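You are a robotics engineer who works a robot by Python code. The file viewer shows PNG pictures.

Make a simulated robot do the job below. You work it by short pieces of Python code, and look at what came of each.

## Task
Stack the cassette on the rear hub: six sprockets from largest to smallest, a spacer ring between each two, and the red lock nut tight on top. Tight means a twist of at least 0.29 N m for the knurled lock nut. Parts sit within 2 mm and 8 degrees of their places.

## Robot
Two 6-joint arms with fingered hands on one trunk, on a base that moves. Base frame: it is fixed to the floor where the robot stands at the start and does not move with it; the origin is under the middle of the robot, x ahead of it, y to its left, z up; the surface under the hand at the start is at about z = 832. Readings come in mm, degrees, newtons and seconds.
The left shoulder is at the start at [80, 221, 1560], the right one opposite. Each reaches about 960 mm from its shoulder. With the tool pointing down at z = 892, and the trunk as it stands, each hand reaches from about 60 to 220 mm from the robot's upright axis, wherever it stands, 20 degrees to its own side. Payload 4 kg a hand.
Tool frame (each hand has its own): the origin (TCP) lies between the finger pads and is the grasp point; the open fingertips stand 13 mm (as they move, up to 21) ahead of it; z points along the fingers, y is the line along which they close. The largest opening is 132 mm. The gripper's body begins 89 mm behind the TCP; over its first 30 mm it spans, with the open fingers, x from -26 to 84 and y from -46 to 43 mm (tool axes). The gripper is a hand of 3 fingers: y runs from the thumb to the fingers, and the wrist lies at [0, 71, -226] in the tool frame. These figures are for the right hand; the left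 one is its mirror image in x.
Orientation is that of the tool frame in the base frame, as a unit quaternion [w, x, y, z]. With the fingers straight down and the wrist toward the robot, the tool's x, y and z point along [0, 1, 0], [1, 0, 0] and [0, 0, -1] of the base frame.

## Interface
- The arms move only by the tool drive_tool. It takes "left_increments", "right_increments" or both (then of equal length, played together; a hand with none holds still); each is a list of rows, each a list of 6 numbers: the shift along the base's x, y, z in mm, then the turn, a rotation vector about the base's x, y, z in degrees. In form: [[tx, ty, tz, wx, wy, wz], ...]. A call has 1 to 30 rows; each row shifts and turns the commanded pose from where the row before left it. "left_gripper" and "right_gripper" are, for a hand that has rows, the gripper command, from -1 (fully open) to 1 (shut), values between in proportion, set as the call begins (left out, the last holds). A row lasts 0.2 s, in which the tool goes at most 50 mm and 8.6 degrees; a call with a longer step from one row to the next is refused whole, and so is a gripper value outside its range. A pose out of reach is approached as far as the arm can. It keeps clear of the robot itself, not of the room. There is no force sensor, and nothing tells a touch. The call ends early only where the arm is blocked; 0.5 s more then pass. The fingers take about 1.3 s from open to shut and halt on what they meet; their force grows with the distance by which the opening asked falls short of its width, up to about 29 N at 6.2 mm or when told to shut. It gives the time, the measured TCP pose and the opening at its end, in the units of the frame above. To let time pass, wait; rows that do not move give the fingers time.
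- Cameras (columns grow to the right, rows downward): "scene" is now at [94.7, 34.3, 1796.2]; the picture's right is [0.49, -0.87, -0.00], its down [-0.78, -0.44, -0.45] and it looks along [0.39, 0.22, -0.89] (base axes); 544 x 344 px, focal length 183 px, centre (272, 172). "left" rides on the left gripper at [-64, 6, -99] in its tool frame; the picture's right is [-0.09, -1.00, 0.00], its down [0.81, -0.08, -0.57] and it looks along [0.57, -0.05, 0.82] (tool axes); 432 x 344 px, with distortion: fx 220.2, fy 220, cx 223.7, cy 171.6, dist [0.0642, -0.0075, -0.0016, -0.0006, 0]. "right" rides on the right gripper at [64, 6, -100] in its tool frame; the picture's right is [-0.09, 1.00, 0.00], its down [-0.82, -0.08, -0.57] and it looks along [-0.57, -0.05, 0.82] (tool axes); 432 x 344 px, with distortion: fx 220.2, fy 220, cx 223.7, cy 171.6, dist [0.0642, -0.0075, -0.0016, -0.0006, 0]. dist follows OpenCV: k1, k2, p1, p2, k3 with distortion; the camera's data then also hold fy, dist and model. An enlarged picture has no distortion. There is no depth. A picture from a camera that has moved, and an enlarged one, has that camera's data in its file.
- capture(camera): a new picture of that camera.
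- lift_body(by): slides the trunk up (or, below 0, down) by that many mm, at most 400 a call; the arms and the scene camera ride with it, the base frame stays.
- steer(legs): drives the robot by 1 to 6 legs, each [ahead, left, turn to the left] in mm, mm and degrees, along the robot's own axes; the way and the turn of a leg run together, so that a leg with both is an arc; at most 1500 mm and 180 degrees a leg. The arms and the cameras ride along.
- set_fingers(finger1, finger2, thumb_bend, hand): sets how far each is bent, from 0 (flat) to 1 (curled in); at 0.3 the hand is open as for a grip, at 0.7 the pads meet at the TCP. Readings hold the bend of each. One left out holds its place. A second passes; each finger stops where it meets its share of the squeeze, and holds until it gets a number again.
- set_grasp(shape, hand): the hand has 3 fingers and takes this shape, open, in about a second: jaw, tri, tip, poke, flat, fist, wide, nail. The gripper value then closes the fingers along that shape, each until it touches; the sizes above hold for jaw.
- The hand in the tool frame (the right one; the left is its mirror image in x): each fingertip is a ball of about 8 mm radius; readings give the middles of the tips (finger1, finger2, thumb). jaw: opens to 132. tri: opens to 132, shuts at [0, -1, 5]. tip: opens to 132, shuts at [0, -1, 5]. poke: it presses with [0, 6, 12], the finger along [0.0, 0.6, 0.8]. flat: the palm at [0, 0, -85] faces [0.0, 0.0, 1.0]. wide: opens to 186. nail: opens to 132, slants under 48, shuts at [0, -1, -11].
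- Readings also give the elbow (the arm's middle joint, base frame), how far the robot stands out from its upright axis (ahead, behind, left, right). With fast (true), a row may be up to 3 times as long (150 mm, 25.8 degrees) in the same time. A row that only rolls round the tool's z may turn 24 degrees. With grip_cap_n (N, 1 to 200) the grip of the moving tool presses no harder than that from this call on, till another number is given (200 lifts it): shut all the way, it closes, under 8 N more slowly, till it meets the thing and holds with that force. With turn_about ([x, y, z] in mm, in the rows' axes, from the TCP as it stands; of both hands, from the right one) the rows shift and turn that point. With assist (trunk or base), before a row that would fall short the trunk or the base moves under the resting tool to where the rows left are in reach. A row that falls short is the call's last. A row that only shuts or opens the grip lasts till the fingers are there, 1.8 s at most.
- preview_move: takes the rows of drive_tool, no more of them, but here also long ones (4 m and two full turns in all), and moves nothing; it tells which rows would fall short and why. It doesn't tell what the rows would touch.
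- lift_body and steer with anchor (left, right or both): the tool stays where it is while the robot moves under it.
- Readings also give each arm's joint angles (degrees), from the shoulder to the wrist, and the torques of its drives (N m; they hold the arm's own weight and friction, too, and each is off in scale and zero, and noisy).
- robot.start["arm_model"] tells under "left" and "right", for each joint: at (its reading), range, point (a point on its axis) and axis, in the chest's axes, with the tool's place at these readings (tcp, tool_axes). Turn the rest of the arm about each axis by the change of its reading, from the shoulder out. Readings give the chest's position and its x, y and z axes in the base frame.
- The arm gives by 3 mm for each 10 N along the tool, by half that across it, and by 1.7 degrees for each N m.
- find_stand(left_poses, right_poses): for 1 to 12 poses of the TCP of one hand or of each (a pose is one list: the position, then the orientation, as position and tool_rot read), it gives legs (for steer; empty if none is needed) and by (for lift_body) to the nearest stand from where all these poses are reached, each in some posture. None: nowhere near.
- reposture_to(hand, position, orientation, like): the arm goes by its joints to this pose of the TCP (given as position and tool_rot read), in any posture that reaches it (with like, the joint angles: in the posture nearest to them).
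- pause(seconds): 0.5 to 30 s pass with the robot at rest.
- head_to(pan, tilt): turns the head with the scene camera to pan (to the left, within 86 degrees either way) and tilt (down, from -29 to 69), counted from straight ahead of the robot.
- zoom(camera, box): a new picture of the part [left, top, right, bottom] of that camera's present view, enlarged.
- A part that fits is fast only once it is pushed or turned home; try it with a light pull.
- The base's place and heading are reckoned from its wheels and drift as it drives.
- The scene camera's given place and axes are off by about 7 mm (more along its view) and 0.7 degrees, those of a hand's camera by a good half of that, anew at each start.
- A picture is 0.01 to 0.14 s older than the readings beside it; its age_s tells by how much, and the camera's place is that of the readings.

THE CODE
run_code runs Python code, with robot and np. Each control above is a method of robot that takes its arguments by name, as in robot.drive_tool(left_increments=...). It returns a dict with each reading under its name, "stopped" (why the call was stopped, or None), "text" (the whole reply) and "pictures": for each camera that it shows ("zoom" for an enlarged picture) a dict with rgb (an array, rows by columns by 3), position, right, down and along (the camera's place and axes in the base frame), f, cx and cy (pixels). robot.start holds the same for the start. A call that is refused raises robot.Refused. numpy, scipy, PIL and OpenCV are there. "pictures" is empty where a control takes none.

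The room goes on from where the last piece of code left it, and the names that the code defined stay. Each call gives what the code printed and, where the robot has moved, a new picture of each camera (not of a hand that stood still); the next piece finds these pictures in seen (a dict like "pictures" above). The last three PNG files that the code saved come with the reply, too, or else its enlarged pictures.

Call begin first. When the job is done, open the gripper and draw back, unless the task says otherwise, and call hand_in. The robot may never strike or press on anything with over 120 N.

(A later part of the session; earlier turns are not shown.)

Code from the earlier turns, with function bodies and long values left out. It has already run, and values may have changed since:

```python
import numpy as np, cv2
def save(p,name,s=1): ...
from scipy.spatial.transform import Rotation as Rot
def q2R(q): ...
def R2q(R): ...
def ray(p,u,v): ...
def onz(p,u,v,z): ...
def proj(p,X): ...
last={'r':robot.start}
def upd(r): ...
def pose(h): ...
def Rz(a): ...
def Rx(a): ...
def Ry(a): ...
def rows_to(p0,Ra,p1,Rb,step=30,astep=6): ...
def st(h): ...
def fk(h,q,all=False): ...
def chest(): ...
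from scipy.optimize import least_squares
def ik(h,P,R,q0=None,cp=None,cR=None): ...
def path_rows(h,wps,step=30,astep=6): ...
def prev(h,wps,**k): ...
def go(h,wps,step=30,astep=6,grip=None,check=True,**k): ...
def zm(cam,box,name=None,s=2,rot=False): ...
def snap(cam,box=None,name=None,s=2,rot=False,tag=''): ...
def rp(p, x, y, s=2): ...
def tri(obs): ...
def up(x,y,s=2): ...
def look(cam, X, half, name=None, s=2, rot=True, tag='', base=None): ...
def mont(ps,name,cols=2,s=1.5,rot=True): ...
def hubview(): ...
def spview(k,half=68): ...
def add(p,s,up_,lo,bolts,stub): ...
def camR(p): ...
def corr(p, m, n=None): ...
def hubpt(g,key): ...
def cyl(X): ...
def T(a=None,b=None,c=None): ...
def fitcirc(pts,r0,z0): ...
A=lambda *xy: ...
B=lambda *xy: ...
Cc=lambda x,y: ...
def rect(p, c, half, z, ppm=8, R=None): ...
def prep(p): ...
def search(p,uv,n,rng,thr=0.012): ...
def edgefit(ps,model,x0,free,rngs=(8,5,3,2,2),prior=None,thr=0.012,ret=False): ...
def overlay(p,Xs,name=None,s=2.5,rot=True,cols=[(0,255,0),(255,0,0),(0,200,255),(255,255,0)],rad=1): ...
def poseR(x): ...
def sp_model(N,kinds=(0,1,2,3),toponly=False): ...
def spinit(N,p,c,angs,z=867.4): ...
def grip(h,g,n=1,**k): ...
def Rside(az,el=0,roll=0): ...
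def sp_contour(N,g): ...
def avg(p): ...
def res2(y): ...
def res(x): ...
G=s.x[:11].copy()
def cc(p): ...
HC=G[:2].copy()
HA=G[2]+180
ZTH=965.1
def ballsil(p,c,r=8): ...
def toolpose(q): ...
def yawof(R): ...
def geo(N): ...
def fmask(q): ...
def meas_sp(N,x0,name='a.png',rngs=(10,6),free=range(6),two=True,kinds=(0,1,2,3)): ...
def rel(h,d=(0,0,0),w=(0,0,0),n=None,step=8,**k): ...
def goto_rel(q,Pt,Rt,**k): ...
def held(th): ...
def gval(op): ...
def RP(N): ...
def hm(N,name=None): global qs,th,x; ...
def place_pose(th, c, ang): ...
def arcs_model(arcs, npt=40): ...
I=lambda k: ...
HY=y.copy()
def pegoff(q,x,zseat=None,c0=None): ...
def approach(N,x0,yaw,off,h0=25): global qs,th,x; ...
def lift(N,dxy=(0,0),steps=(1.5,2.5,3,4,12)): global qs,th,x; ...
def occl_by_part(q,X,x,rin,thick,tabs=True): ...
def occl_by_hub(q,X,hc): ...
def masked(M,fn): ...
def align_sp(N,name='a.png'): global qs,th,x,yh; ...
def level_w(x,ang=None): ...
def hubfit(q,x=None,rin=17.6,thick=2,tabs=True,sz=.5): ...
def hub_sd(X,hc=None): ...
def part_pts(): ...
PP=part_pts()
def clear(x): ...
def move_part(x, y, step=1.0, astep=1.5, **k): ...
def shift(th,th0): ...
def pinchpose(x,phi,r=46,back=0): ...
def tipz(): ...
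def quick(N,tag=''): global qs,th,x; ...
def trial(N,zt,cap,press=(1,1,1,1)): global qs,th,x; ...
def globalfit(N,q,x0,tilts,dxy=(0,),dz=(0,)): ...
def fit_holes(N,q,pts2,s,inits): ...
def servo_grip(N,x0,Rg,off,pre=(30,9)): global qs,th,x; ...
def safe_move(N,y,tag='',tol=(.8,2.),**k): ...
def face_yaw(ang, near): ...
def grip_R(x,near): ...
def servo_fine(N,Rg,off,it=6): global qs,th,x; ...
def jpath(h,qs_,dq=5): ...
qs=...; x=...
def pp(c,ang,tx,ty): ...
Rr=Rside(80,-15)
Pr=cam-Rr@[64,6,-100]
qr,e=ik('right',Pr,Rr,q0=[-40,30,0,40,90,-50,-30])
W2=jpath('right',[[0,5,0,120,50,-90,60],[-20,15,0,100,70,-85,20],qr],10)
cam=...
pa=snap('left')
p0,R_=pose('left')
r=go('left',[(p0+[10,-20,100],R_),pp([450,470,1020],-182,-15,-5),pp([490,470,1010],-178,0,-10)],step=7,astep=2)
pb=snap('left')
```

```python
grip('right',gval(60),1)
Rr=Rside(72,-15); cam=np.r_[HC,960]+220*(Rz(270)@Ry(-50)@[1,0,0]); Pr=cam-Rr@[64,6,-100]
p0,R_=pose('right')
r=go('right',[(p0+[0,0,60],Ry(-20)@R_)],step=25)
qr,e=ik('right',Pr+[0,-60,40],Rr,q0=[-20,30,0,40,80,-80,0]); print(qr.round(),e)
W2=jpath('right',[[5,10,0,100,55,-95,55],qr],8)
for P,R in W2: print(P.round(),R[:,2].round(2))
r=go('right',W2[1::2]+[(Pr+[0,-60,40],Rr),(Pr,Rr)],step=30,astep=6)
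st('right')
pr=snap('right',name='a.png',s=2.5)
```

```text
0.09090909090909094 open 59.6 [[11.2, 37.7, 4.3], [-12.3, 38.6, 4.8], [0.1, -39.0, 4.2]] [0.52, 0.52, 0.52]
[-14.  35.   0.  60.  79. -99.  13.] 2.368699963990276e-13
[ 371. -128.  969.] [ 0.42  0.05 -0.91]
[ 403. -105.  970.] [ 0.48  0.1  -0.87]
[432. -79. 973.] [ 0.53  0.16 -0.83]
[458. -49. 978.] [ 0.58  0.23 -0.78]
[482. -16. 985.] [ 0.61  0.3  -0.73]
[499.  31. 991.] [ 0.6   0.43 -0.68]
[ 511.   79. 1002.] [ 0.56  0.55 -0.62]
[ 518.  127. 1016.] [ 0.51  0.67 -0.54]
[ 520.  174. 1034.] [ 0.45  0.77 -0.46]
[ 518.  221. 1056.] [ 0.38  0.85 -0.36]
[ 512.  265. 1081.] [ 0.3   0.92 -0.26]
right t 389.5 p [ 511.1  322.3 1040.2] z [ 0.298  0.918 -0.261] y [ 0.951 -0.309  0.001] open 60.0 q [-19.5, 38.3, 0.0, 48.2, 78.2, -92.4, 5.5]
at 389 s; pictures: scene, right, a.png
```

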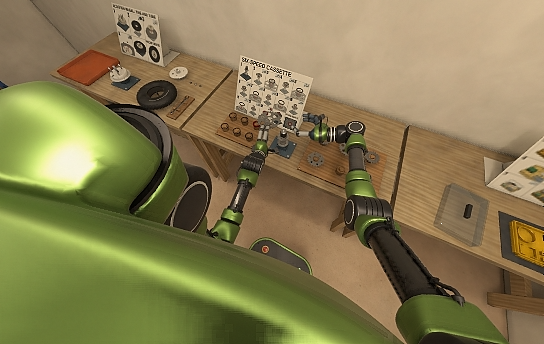

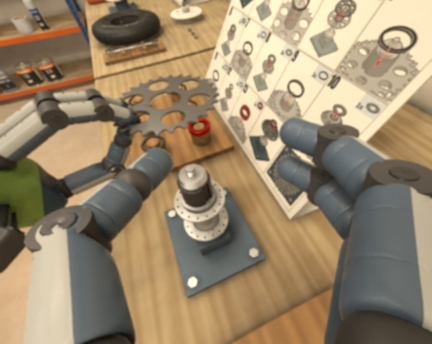

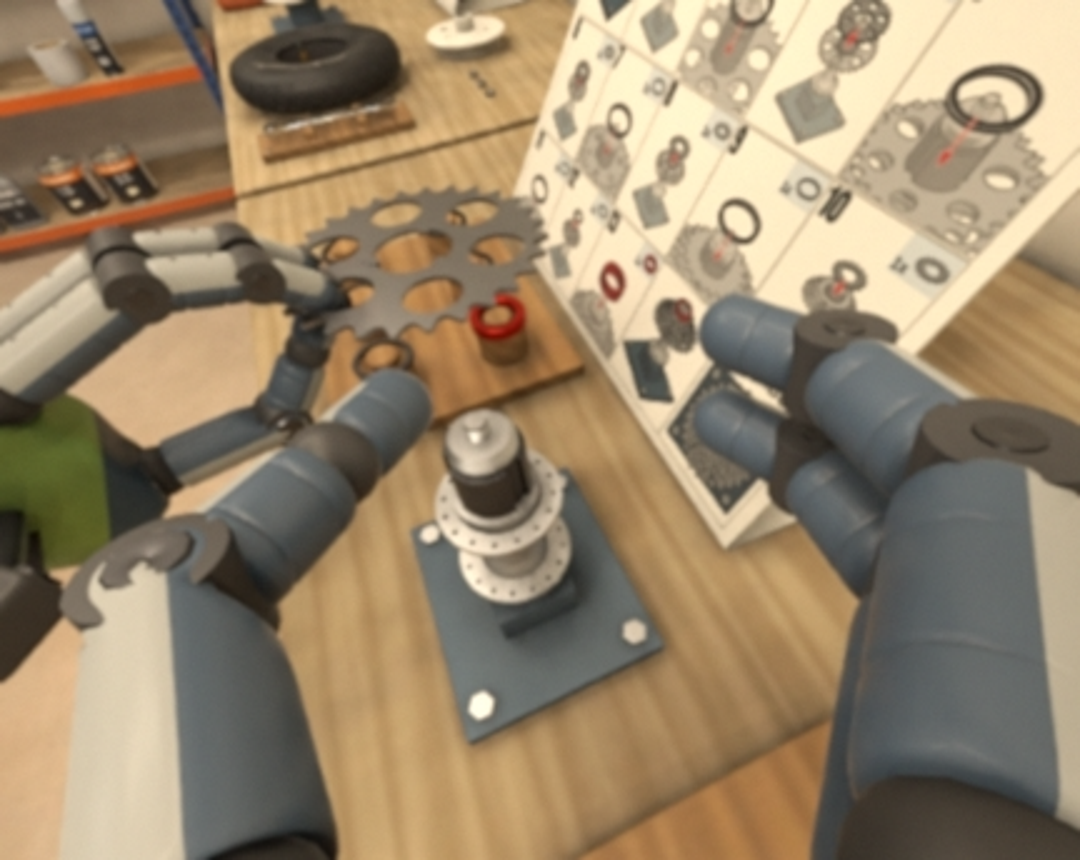

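```python
rel('right',[22,-6,0],step=8); grip('right',gval(75),1); upd(robot.pause(seconds=1))
pw=look('right',[492,388,900],68,'a.png',2.5,False)
pc=look('right',[492,388,950],30,'b.png',2.5,False)
```

```text
-0.13636363636363646 open 74.3 [[12.0, 44.7, 5.5], [-11.7, 45.8, 5.8], [0.1, -45.6, 4.4]] [0.47, 0.47, 0.47]
at 393 s; pictures: scene, right, a.png, b.png
```

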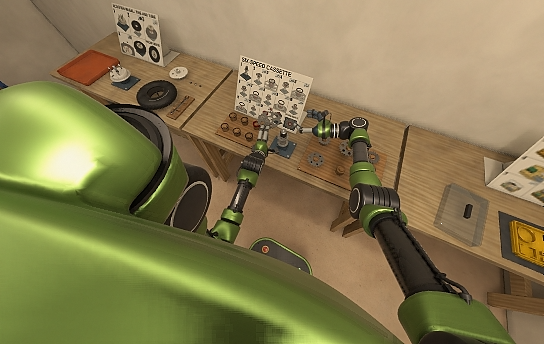

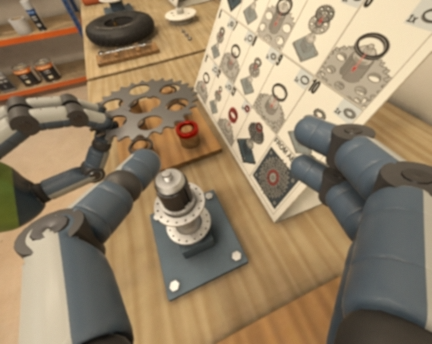

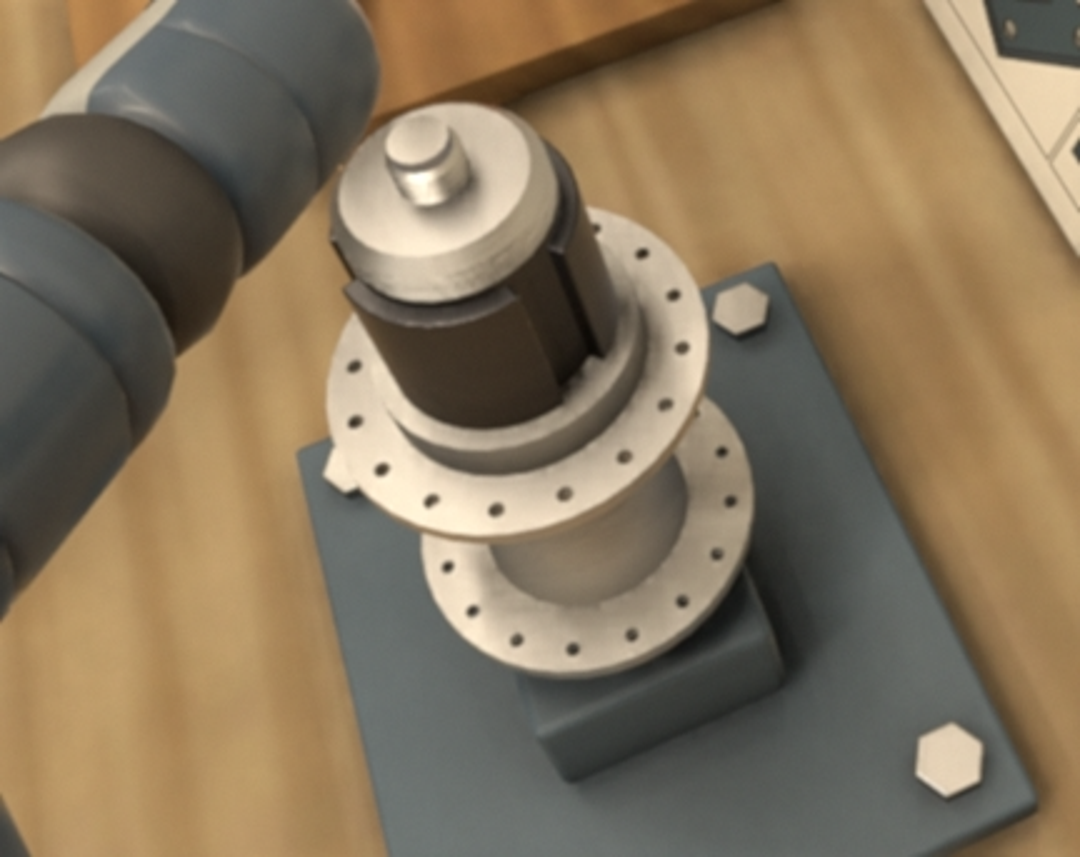

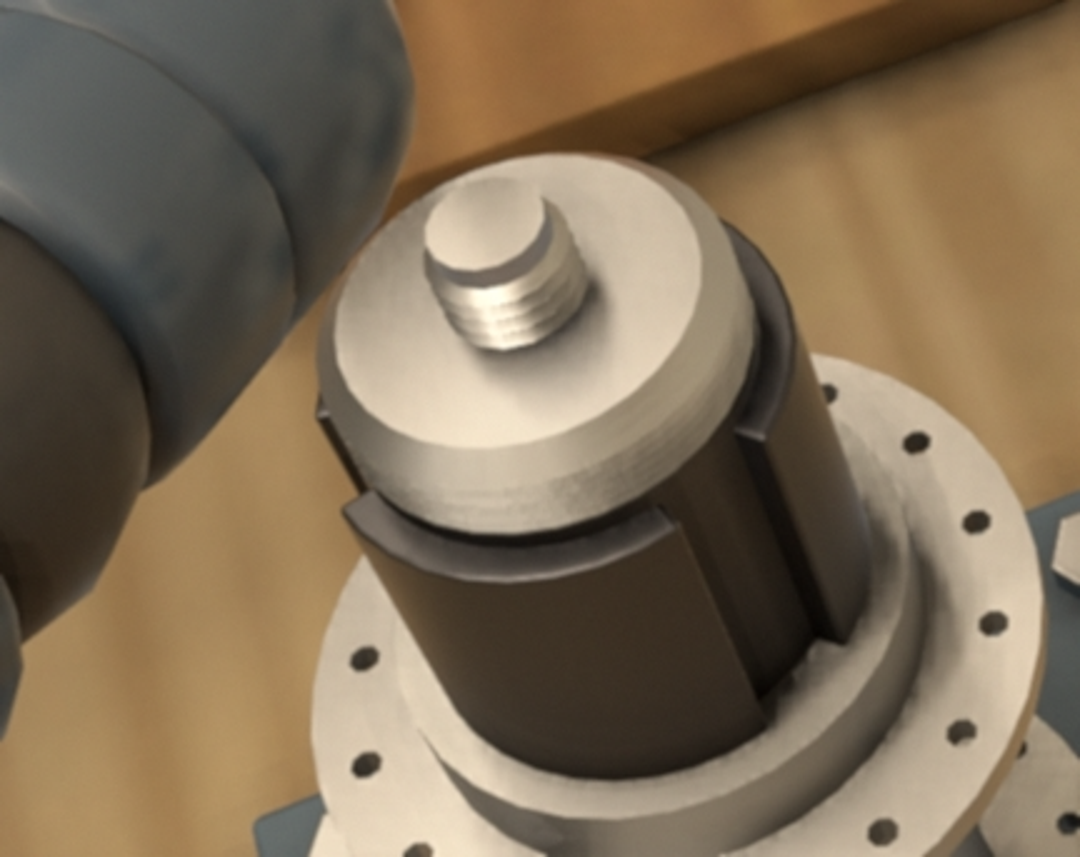

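```python
rel('right',[-32,2,4],step=8); grip('right',gval(92),1); upd(robot.pause(seconds=1))
pw=look('right',[492,388,900],72,'a.png',2.5,False)
pc=look('right',[492,388,950],30,'b.png',2.5,False)
```

```text
-0.39393939393939403 open 92.1 [[11.8, 53.3, 4.5], [-12.3, 54.4, 5.2], [-0.1, -55.4, 3.9]] [0.42, 0.42, 0.42]
at 396 s; pictures: scene, right, a.png, b.png
```

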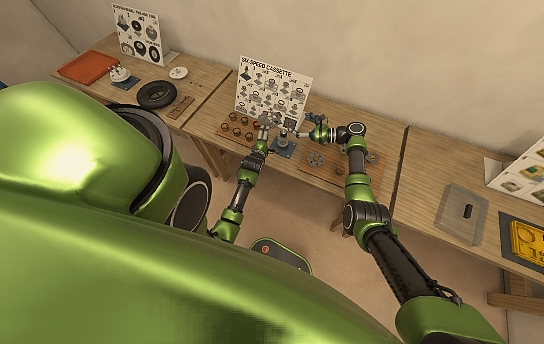

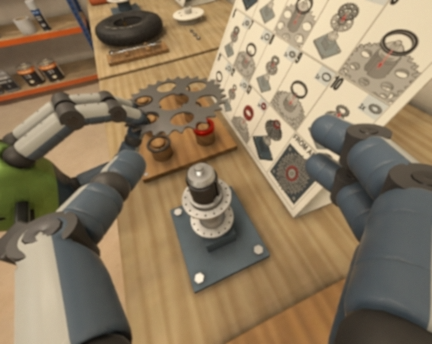

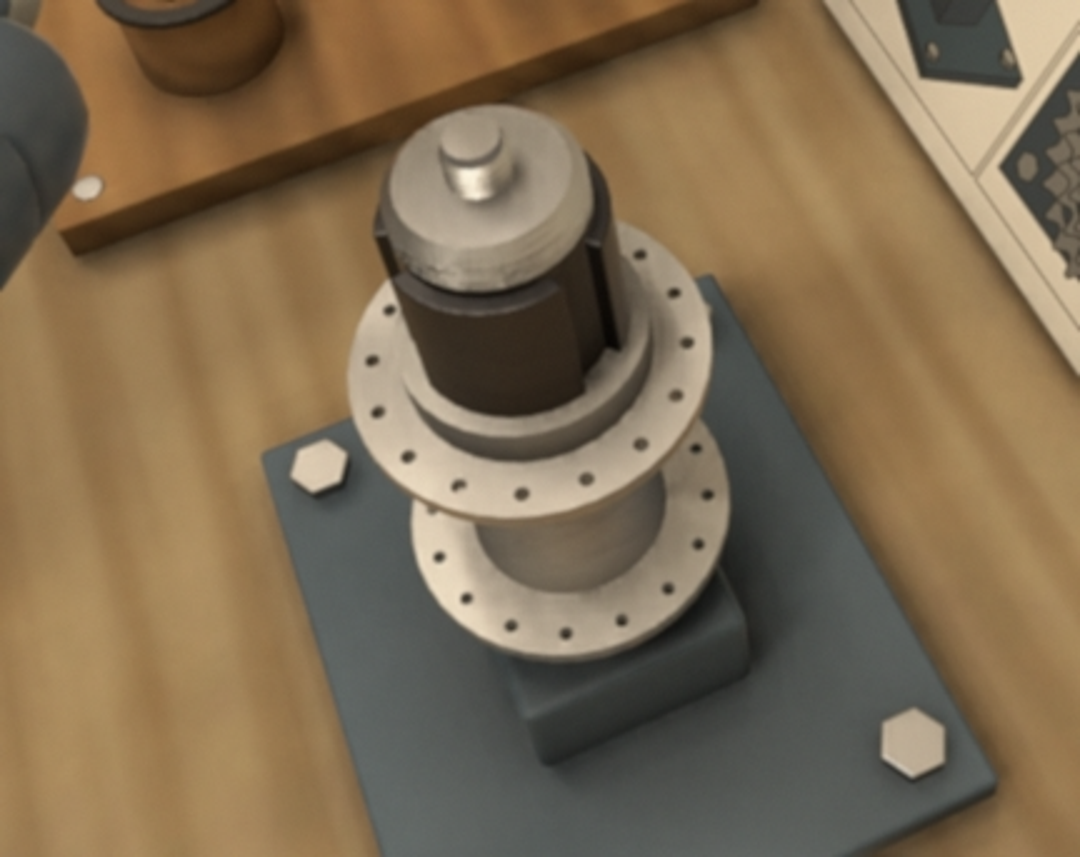

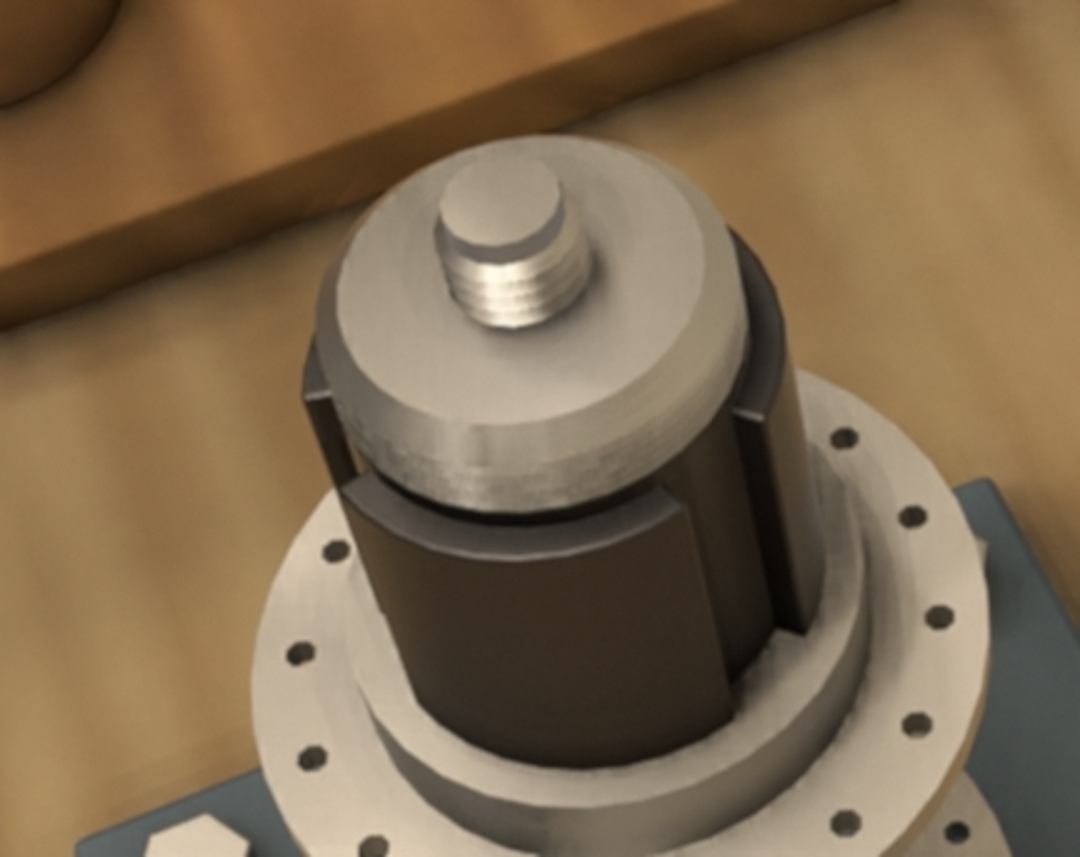

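```python
ob=[(('u',k),xy) for k,xy in {12:(586,478),11:(521,493),10:(459,485),9:(408,456),8:(377,411),7:(372,359),6:(389,309),13:(641,443),14:(676,395),15:(687,342),16:(674,292),17:(639,254)}.items()]
ob+=[(('l',k),xy) for k,xy in {12:(622,620),11:(566,632),10:(511,625),9:(467,597),8:(439,555),13:(668,588),14:(699,543),15:(707,494),16:(696,448)}.items()]
ob+=[(('b',(-1,1)),(319,466)),(('b',(1,-1)),(913,742)),(('s',0),(471,137))]
X_=np.array([hubpt(G,k) for k,_ in ob]); uv=np.array([up(*xy,2.5) for _,xy in ob])
s=least_squares(lambda m:np.r_[(proj(corr(pw,m),X_)-uv).ravel()/.25,m[3:]/.5],np.zeros(6)); print(s.x.round(2),np.abs(s.fun[:-3]).max()*.25)
q=corr(pw,s.x); RC={k:q[k] for k in ('position','right','down','along')}
def rc(p): q=dict(p); q.update(RC); return q
def rlook(X,half):
    c=dict(robot.capture(camera='right')['pictures']['right']); c.update(RC)
    u,v=proj(c,X)[0]; d=(np.array(X)-c['position'])@c['along']; hp=max(half*c['f']/d,28.7); wp=hp*432/344
    u=np.clip(u,wp,432-wp); v=np.clip(v,hp,344-hp)
    return rc(snap('right',[u-wp,v-hp,u+wp,v+hp]))
HMR=arcs_model([(12.61,0,-180,176),(14.65,-7.01,-60,60),(4,8.07,-90,90)],40)
q=rc(pc); y,info=edgefit([q],HMR,HY,[0,1,2],(5,3,2),thr=.008); print((y[:3]-HY[:3]).round(2),info)
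overlay(q,[HMR(y,q,None)[0]],'b.png',2,False)
r=go('left',[pp(np.r_[HC,990],HA,2,-8)],step=6,astep=2)
q=rlook(np.r_[HC,982],50); save(q,'a.png',2.5)
```

```text
[-0.46  1.   -3.79 -0.1   0.05  0.01] 0.7431624787311364
[-0.08 -0.49  0.3 ] n 144 inl 0.85 med 0.19
at 399 s; pictures: scene, left, b.png, a.png
```

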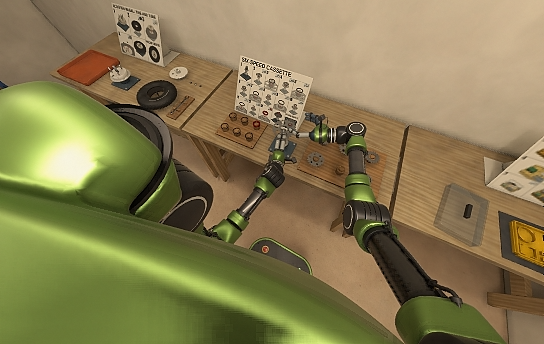

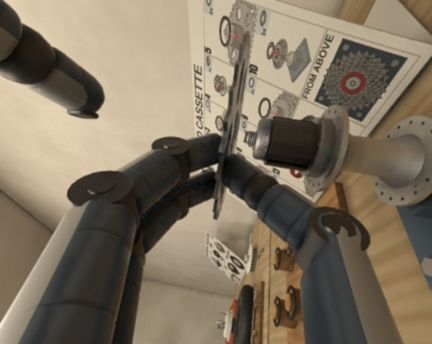

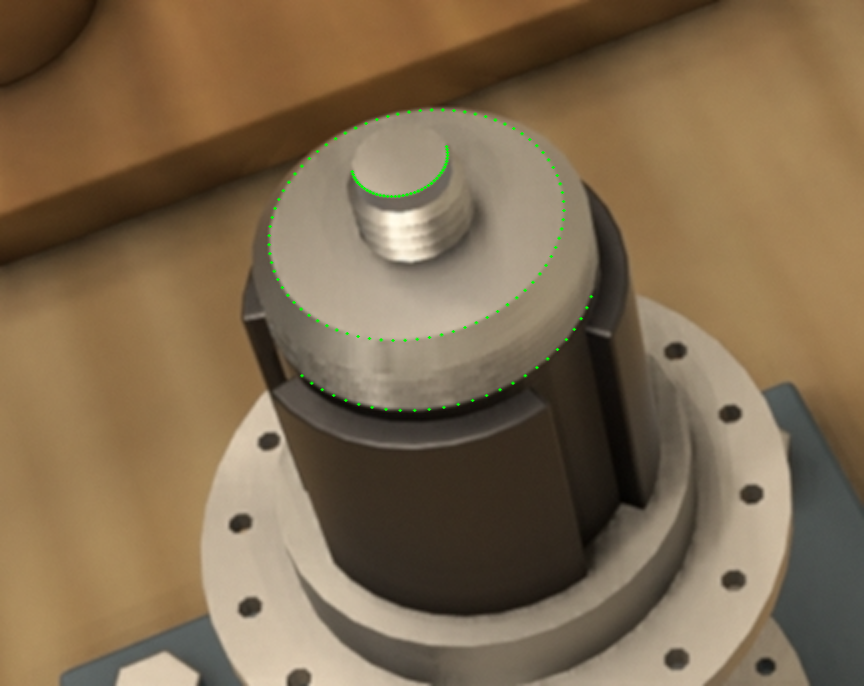

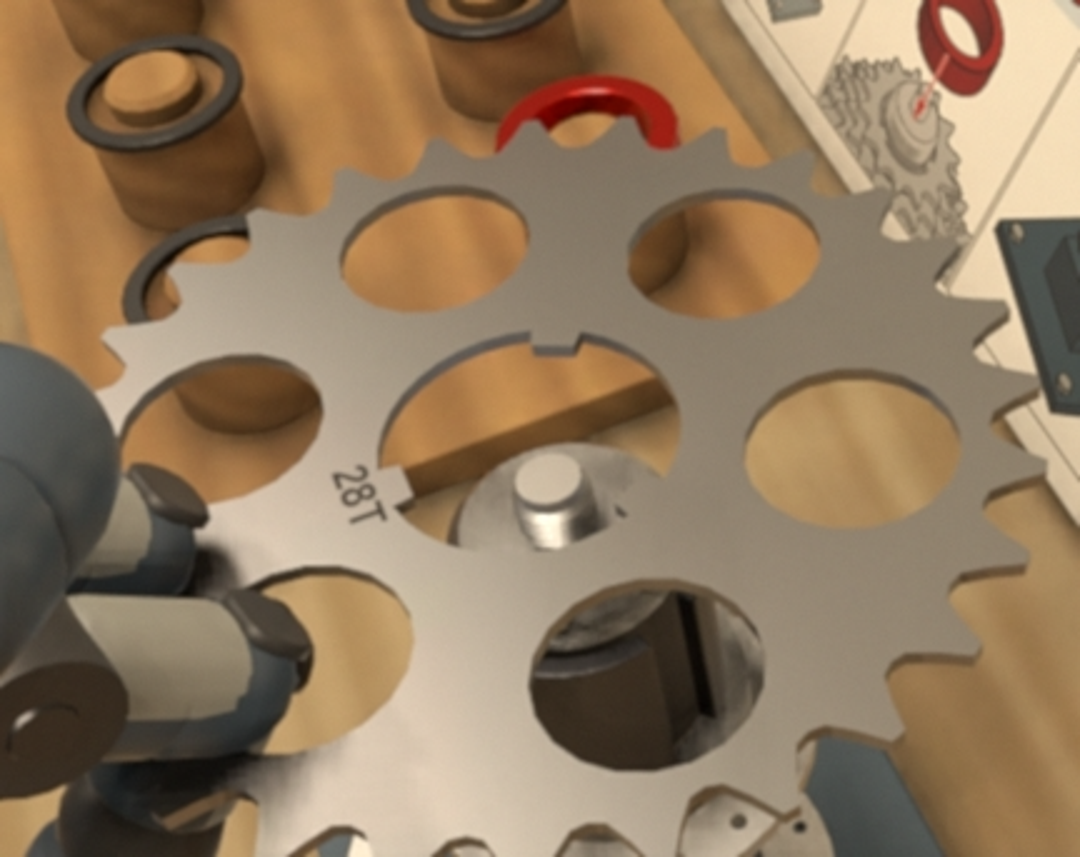

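```python
rhc=37.54; L6=np.array([[rhc*np.cos(np.radians(a)),rhc*np.sin(np.radians(a)),0] for a in (90,150,210,270,330)])
uv=np.array([up(*p_,2.5) for p_ in [(647,675),(852,448),(724,253),(434,249),(222,430)]])
s=least_squares(lambda y:(proj(q,L6@poseR(y).T+y[:3])-uv).ravel(),np.r_[HC,985,HA,0,0]); print(s.x.round(1),np.abs(s.fun).max())
def nofingers(M):
    def fn(p,X):
        d=X[:,:2]-HC; a=(np.degrees(np.arctan2(d[:,1],d[:,0]))-199+180)%360-180
        return ~((np.hypot(*d.T)>30)&(np.abs(a)<38))
    return masked(M,fn)
MR=masked(nofingers(sp_model(28,toponly=True)),lambda p,X:occl_by_hub(p,X,HY[:3]))
def rmeas(x0,name=None):
    global x,qs,yh
    qs=[rlook(x0[:3],48),rlook(x0[:3],22)]
    x,info=edgefit(qs[:1],MR,np.r_[x0[:6],geo(28)],[0,1,2],(9,6))
    x,info=edgefit(qs[:1],MR,x,range(6),(7,5,3))
    x,info=edgefit(qs,MR,x,range(6),(4,3,2,2))
    M=masked(HMR,lambda p,X:occl_by_part(p,X,x,17.6,2))
    yh,hi=edgefit(qs[1:],M,HY,[0,1],(6,4,2),thr=.008)
    e=x[:3]-yh[:3]+[0,0,ZTH]
    print('off',e[:2].round(2),'top z %.2f'%e[2],'ang %.2f'%((x[3]-HA+180)%360-180),'tilt',x[4:6].round(2),info,'| hub',(yh[:3]-HY[:3]).round(2),hi,'| clear %.2f'%hub_sd(PP@poseR(x).T+x[:3],yh[:3]).min())
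    if name:
        def vis(M,x,q): X,_,ok,_=M(x,q,None); return X[ok]
        mont([overlay(q,[vis(MR,x,q),vis(M,yh,q)],None,2,False,rad=.8) for q in qs],name,2,2,False)
    return e,float(info.split()[3])
def lmove(x,y,step=1.,astep=1.):
    P,R=pose('left'); D=poseR(y)@poseR(x).T
    P1=np.array(y[:3])+D@(P-x[:3]); w=Rot.from_matrix(D).as_rotvec(degrees=True)
    nn=int(min(30,max(1,np.ceil(np.linalg.norm(P1-P)/step),np.ceil(np.linalg.norm(w)/astep))))
    return rel('left',P1-P,w,n=nn)
e,inl=rmeas(s.x)
y=np.r_[HC,978,HA,0,0]; lmove(x,y); e,inl=rmeas(y)
y=np.r_[HC,971,HA,0,0]; lmove(x,y); e,inl=rmeas(y,'a.png')
look('left',np.r_[HC,965],28,'b.png',2,False);
```

```text
[491.7 387.1 981.7 184.3  -0.5   0.8] 0.43474574365629337
off [-0.89 -0.71] top z 981.89 ang 0.78 tilt [-0.52  1.19] n 386 inl 0.88 med 0.22 | hub [-0.05 -0.16  0.  ] n 74 inl 0.68 med 0.24 | clear 11.02
off [-0.62 -0.07] top z 977.66 ang 0.34 tilt [-0.06  0.46] n 390 inl 0.92 med 0.19 | hub [-0.05 -0.12  0.  ] n 81 inl 0.73 med 0.25 | clear 9.96
off [-0.29  1.24] top z 971.16 ang -0.14 tilt [0.33 0.09] n 403 inl 0.92 med 0.23 | hub [-0.05 -0.17  0.  ] n 93 inl 0.78 med 0.25 | clear 3.98
at 403 s; pictures: scene, left, a.png, b.png
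```

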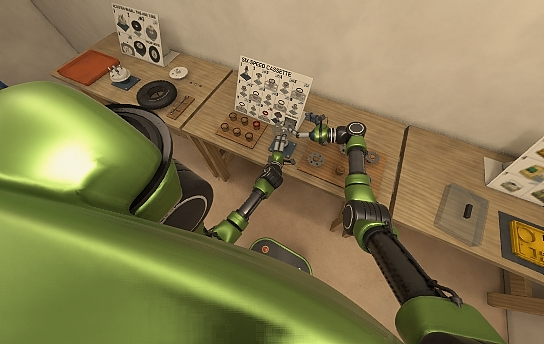

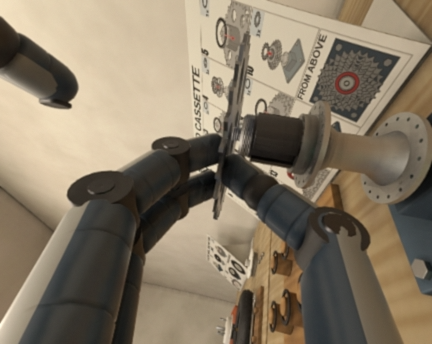

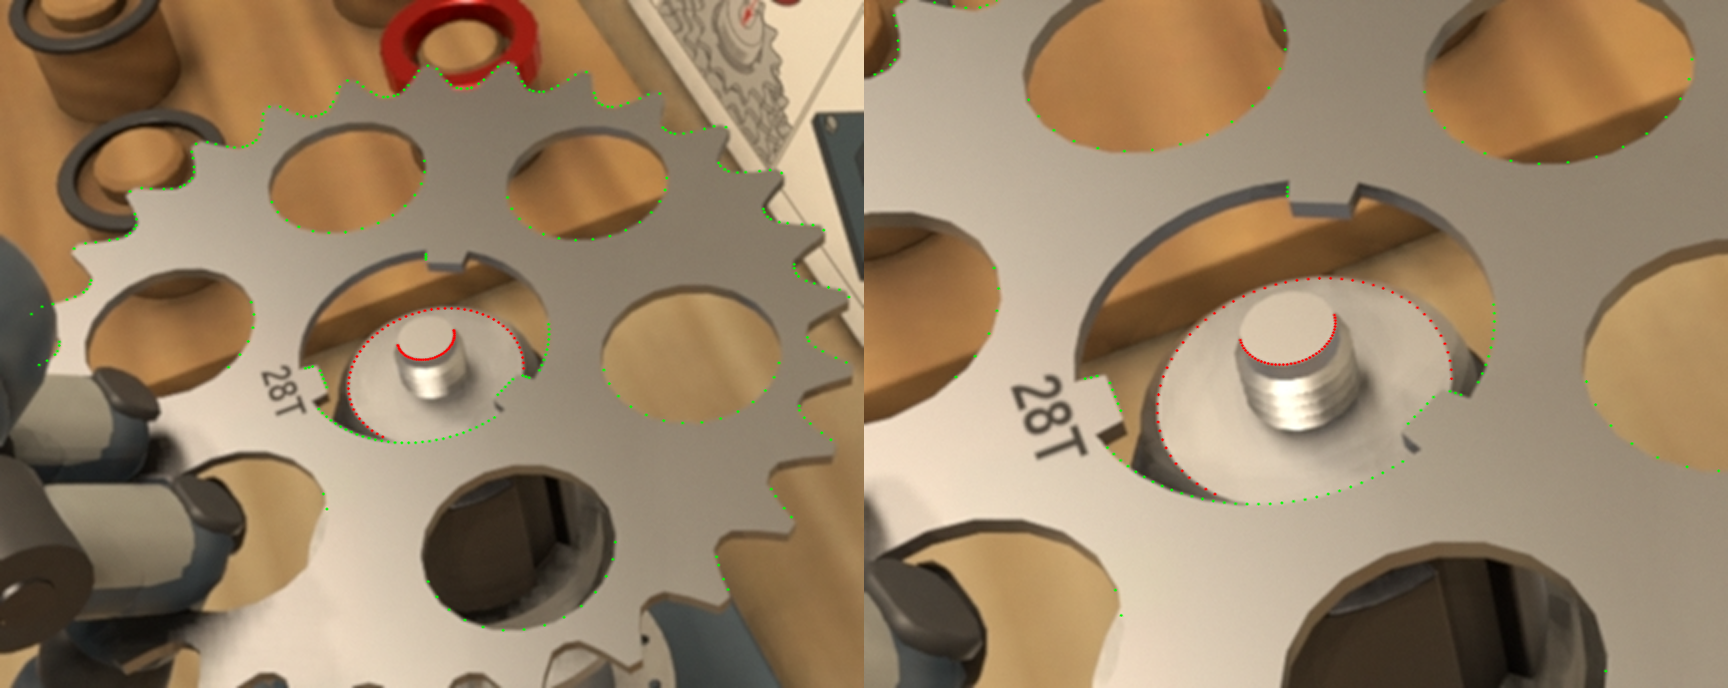

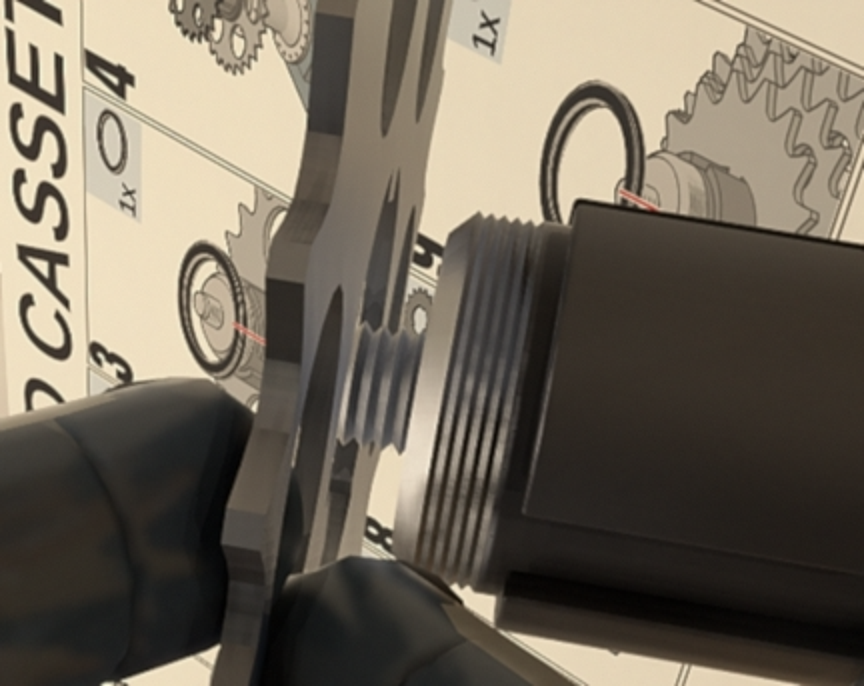

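```python
def rdesc(zs,tol=.3):
    global e,inl
    for zt in zs:
        for k in range(3):
            if np.hypot(*e[:2])<tol: break
            rel('left',[-e[0]*.8,-e[1]*.8,0],n=2); e,inl=rmeas(x)
            if inl<.8: return False
        x0=x.copy(); dz=zt-e[2]
        rel('left',[0,0,dz],step=.7); y=x0.copy(); y[2]+=dz; print('->',zt,end=' '); e,inl=rmeas(y)
        if inl<.8 or np.hypot(*(x[4:6]-x0[4:6]))>1.2 or e[2]-zt>1.0: print('stop'); return False
    return True
ok=rdesc([967.5,965.8,964,961.5,958.6])
e,inl=rmeas(x,'a.png'); look('left',np.r_[HC,958],28,'b.png',2,False);
```

```text
off [-0.37 -0.36] top z 970.79 ang -0.17 tilt [0.23 0.08] n 417 inl 0.94 med 0.22 | hub [-0.01 -0.2   0.  ] n 111 inl 0.83 med 0.21 | clear 4.05
off [-0.24 -0.42] top z 969.82 ang -0.19 tilt [0.23 0.09] n 417 inl 0.93 med 0.20 | hub [-0.02 -0.12  0.  ] n 114 inl 0.85 med 0.24 | clear 3.38
off [0.67 0.15] top z 969.67 ang -0.17 tilt [0.23 0.07] n 408 inl 0.92 med 0.22 | hub [-0.   -0.14  0.  ] n 116 inl 0.84 med 0.23 | clear 3.10
-> 967.5 off [ 1.64 -0.22] top z 968.49 ang -0.17 tilt [0.26 0.12] n 405 inl 0.91 med 0.21 | hub [ 0.02 -0.19  0.  ] n 118 inl 0.86 med 0.25 | clear 1.61
off [0.34 0.85] top z 968.22 ang -0.18 tilt [0.23 0.08] n 416 inl 0.90 med 0.23 | hub [ 0.02 -0.15  0.  ] n 115 inl 0.86 med 0.24 | clear 2.06
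off [-0.43  0.65] top z 967.92 ang -0.17 tilt [0.25 0.1 ] n 416 inl 0.90 med 0.22 | hub [ 0.   -0.17  0.  ] n 113 inl 0.87 med 0.23 | clear 1.74
off [ 0.21 -0.15] top z 967.87 ang -0.18 tilt [0.25 0.06] n 416 inl 0.93 med 0.23 | hub [-0.04 -0.16  0.  ] n 119 inl 0.87 med 0.21 | clear 2.17
-> 965.8 off [-0.  -1.2] top z 966.89 ang -0.17 tilt [0.24 0.09] n 414 inl 0.91 med 0.23 | hub [ 0.01 -0.16  0.  ] n 119 inl 0.86 med 0.22 | clear 0.85
stop
off [-0.01 -1.2 ] top z 966.89 ang -0.18 tilt [0.25 0.08] n 413 inl 0.91 med 0.23 | hub [ 0.01 -0.15  0.  ] n 119 inl 0.87 med 0.22 | clear 0.85
at 409 s; pictures: scene, left, a.png, b.png
```

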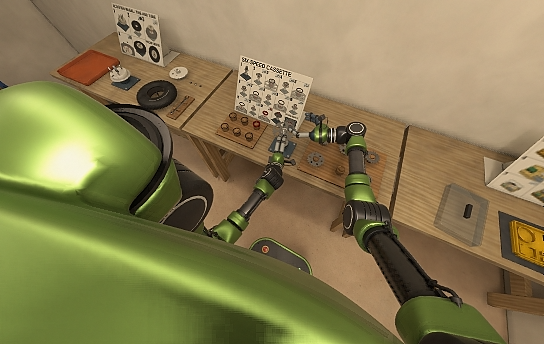

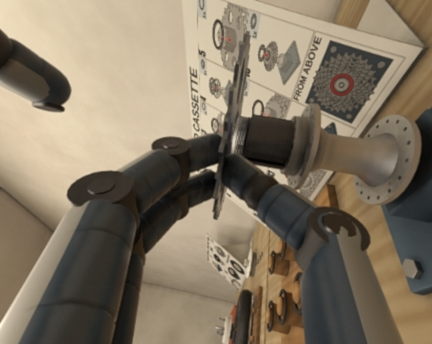

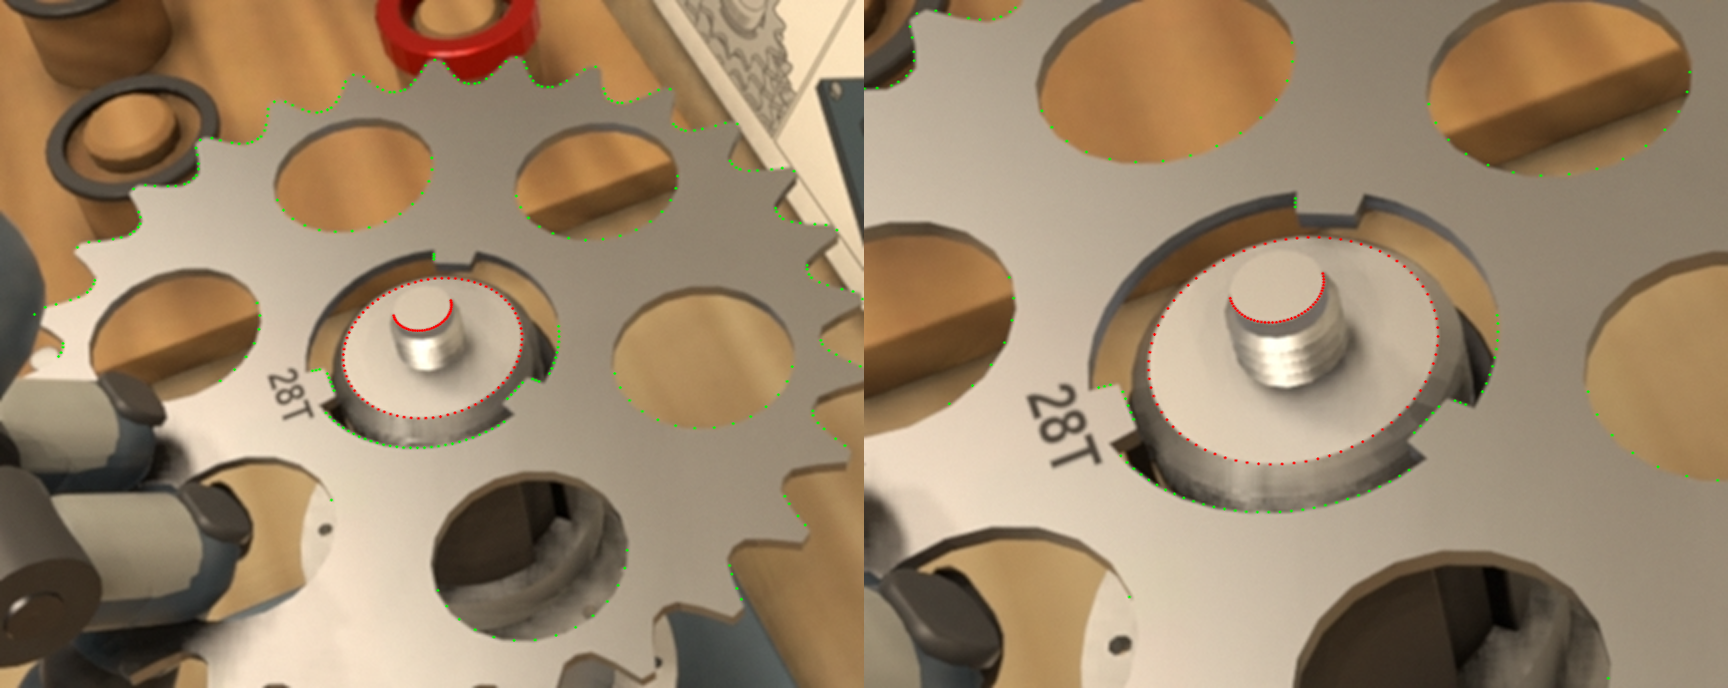

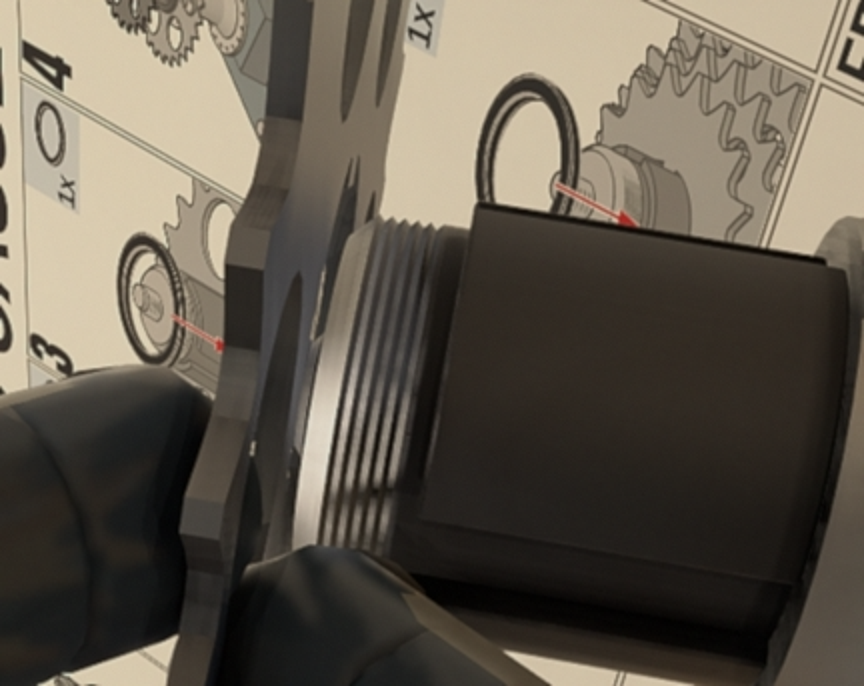

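```python
def rdesc(zs,tol=.35,tries=4):
    global e,inl
    for zt in zs:
        for k in range(tries):
            if np.hypot(*e[:2])<tol: break
            rel('left',[-e[0]*.6,-e[1]*.6,0],n=2); e,inl=rmeas(x)
            if inl<.8: return False
        x0=x.copy(); dz=min(zt-e[2],0)
        rel('left',[0,0,dz],step=.7); y=x0.copy(); y[2]+=dz; print('->',zt,end=' '); e,inl=rmeas(y)
        if inl<.8 or np.hypot(*x[4:6])>1.5 or e[2]-zt>2: print('stop'); return False
    return True
ok=rdesc([964.2,961.5,958.6])
e,inl=rmeas(x,'a.png'); look('left',np.r_[HC,958],28,'b.png',2,False);
```

```text
off [ 0.23 -1.07] top z 966.79 ang -0.15 tilt [0.18 0.1 ] n 414 inl 0.90 med 0.23 | hub [-0.03 -0.15  0.  ] n 119 inl 0.87 med 0.22 | clear 0.90
off [-0.26  0.24] top z 966.58 ang -0.14 tilt [0.16 0.08] n 414 inl 0.90 med 0.20 | hub [-0.01 -0.15  0.  ] n 119 inl 0.87 med 0.20 | clear 1.12
off [-0.39  0.58] top z 966.50 ang -0.13 tilt [0.16 0.07] n 415 inl 0.91 med 0.21 | hub [-0.03 -0.14  0.  ] n 119 inl 0.87 med 0.21 | clear 0.82
off [ 0.31 -0.16] top z 965.55 ang -0.13 tilt [0.15 0.08] n 420 inl 0.91 med 0.22 | hub [-0.07 -0.12  0.  ] n 119 inl 0.85 med 0.23 | clear 0.46
-> 964.2 off [-0.38 -0.31] top z 964.78 ang 0.04 tilt [ 0.28 -0.27] n 415 inl 0.92 med 0.25 | hub [-0.   -0.17  0.  ] n 120 inl 0.85 med 0.23 | clear -0.03
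off [-0.11 -0.03] top z 964.28 ang 0.10 tilt [ 0.49 -0.6 ] n 420 inl 0.91 med 0.24 | hub [ 0.01 -0.15  0.  ] n 120 inl 0.88 med 0.25 | clear 0.37
-> 961.5 off [0.15 0.13] top z 961.20 ang -0.07 tilt [0.12 0.2 ] n 406 inl 0.92 med 0.25 | hub [-0.02 -0.13  0.  ] n 139 inl 0.90 med 0.21 | clear 0.25
-> 958.6 off [-0.42  0.15] top z 959.89 ang 0.16 tilt [0.1  0.04] n 411 inl 0.87 med 0.26 | hub [-0.04 -0.25  0.  ] n 139 inl 0.94 med 0.21 | clear 0.02
off [-0.42  0.2 ] top z 959.81 ang 0.17 tilt [0.12 0.06] n 412 inl 0.89 med 0.24 | hub [-0.04 -0.23  0.  ] n 139 inl 0.94 med 0.20 | clear -0.01
at 415 s; pictures: scene, left, a.png, b.png
```

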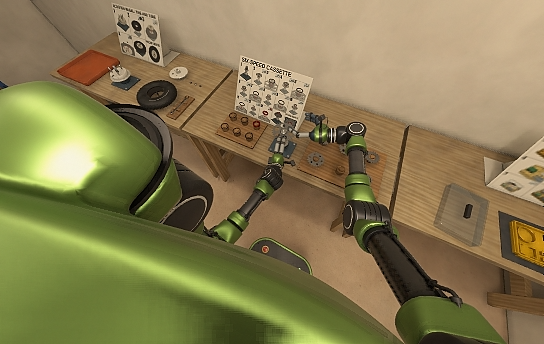

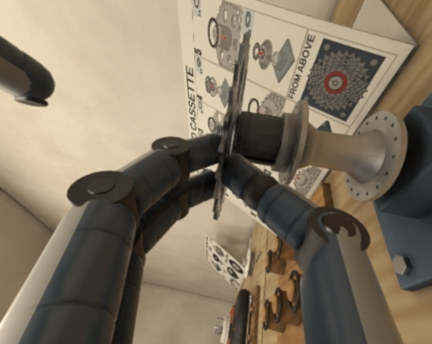

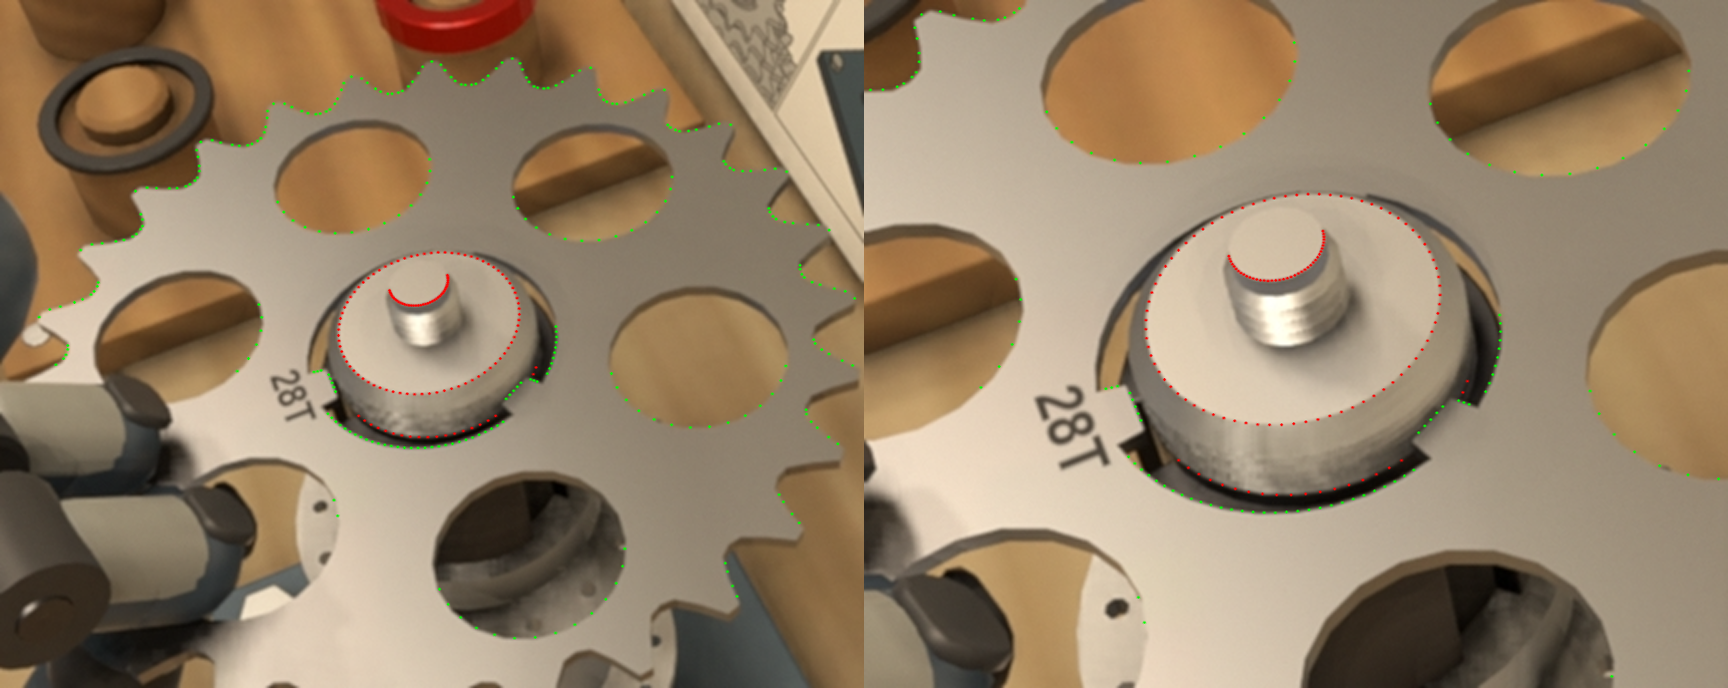

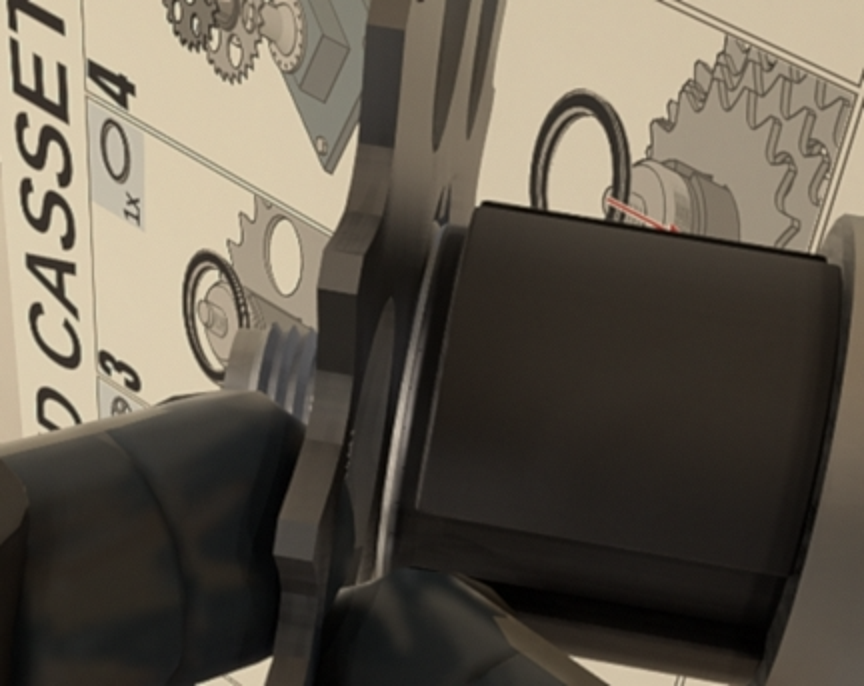

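```python
ok=rdesc([958.3,956,952,947,942,937,933],tol=.4,tries=2)
e,inl=rmeas(x,'a.png'); look('left',np.r_[HC,e[2]],28,'b.png',2,False);
```

```text
off [-0.41 -0.  ] top z 960.00 ang 0.91 tilt [ 0.03 -0.1 ] n 400 inl 0.89 med 0.26 | hub [-0.12 -0.23  0.  ] n 139 inl 0.91 med 0.20 | clear 0.15
off [-0.36 -0.05] top z 959.99 ang 0.96 tilt [ 0.06 -0.15] n 400 inl 0.89 med 0.24 | hub [ 0.23 -0.16  0.  ] n 139 inl 0.91 med 0.19 | clear 0.18
-> 958.3 off [ 0.33 -0.27] top z 959.19 ang 0.74 tilt [ 0.9 -1.9] n 394 inl 0.93 med 0.22 | hub [ 0.31 -0.14  0.  ] n 140 inl 0.98 med 0.22 | clear 0.01
stop
off [ 0.33 -0.24] top z 959.17 ang 0.76 tilt [ 0.92 -1.9 ] n 399 inl 0.92 med 0.21 | hub [ 0.32 -0.12  0.  ] n 140 inl 0.98 med 0.22 | clear 0.01
at 417 s; pictures: scene, a.png, b.png
```

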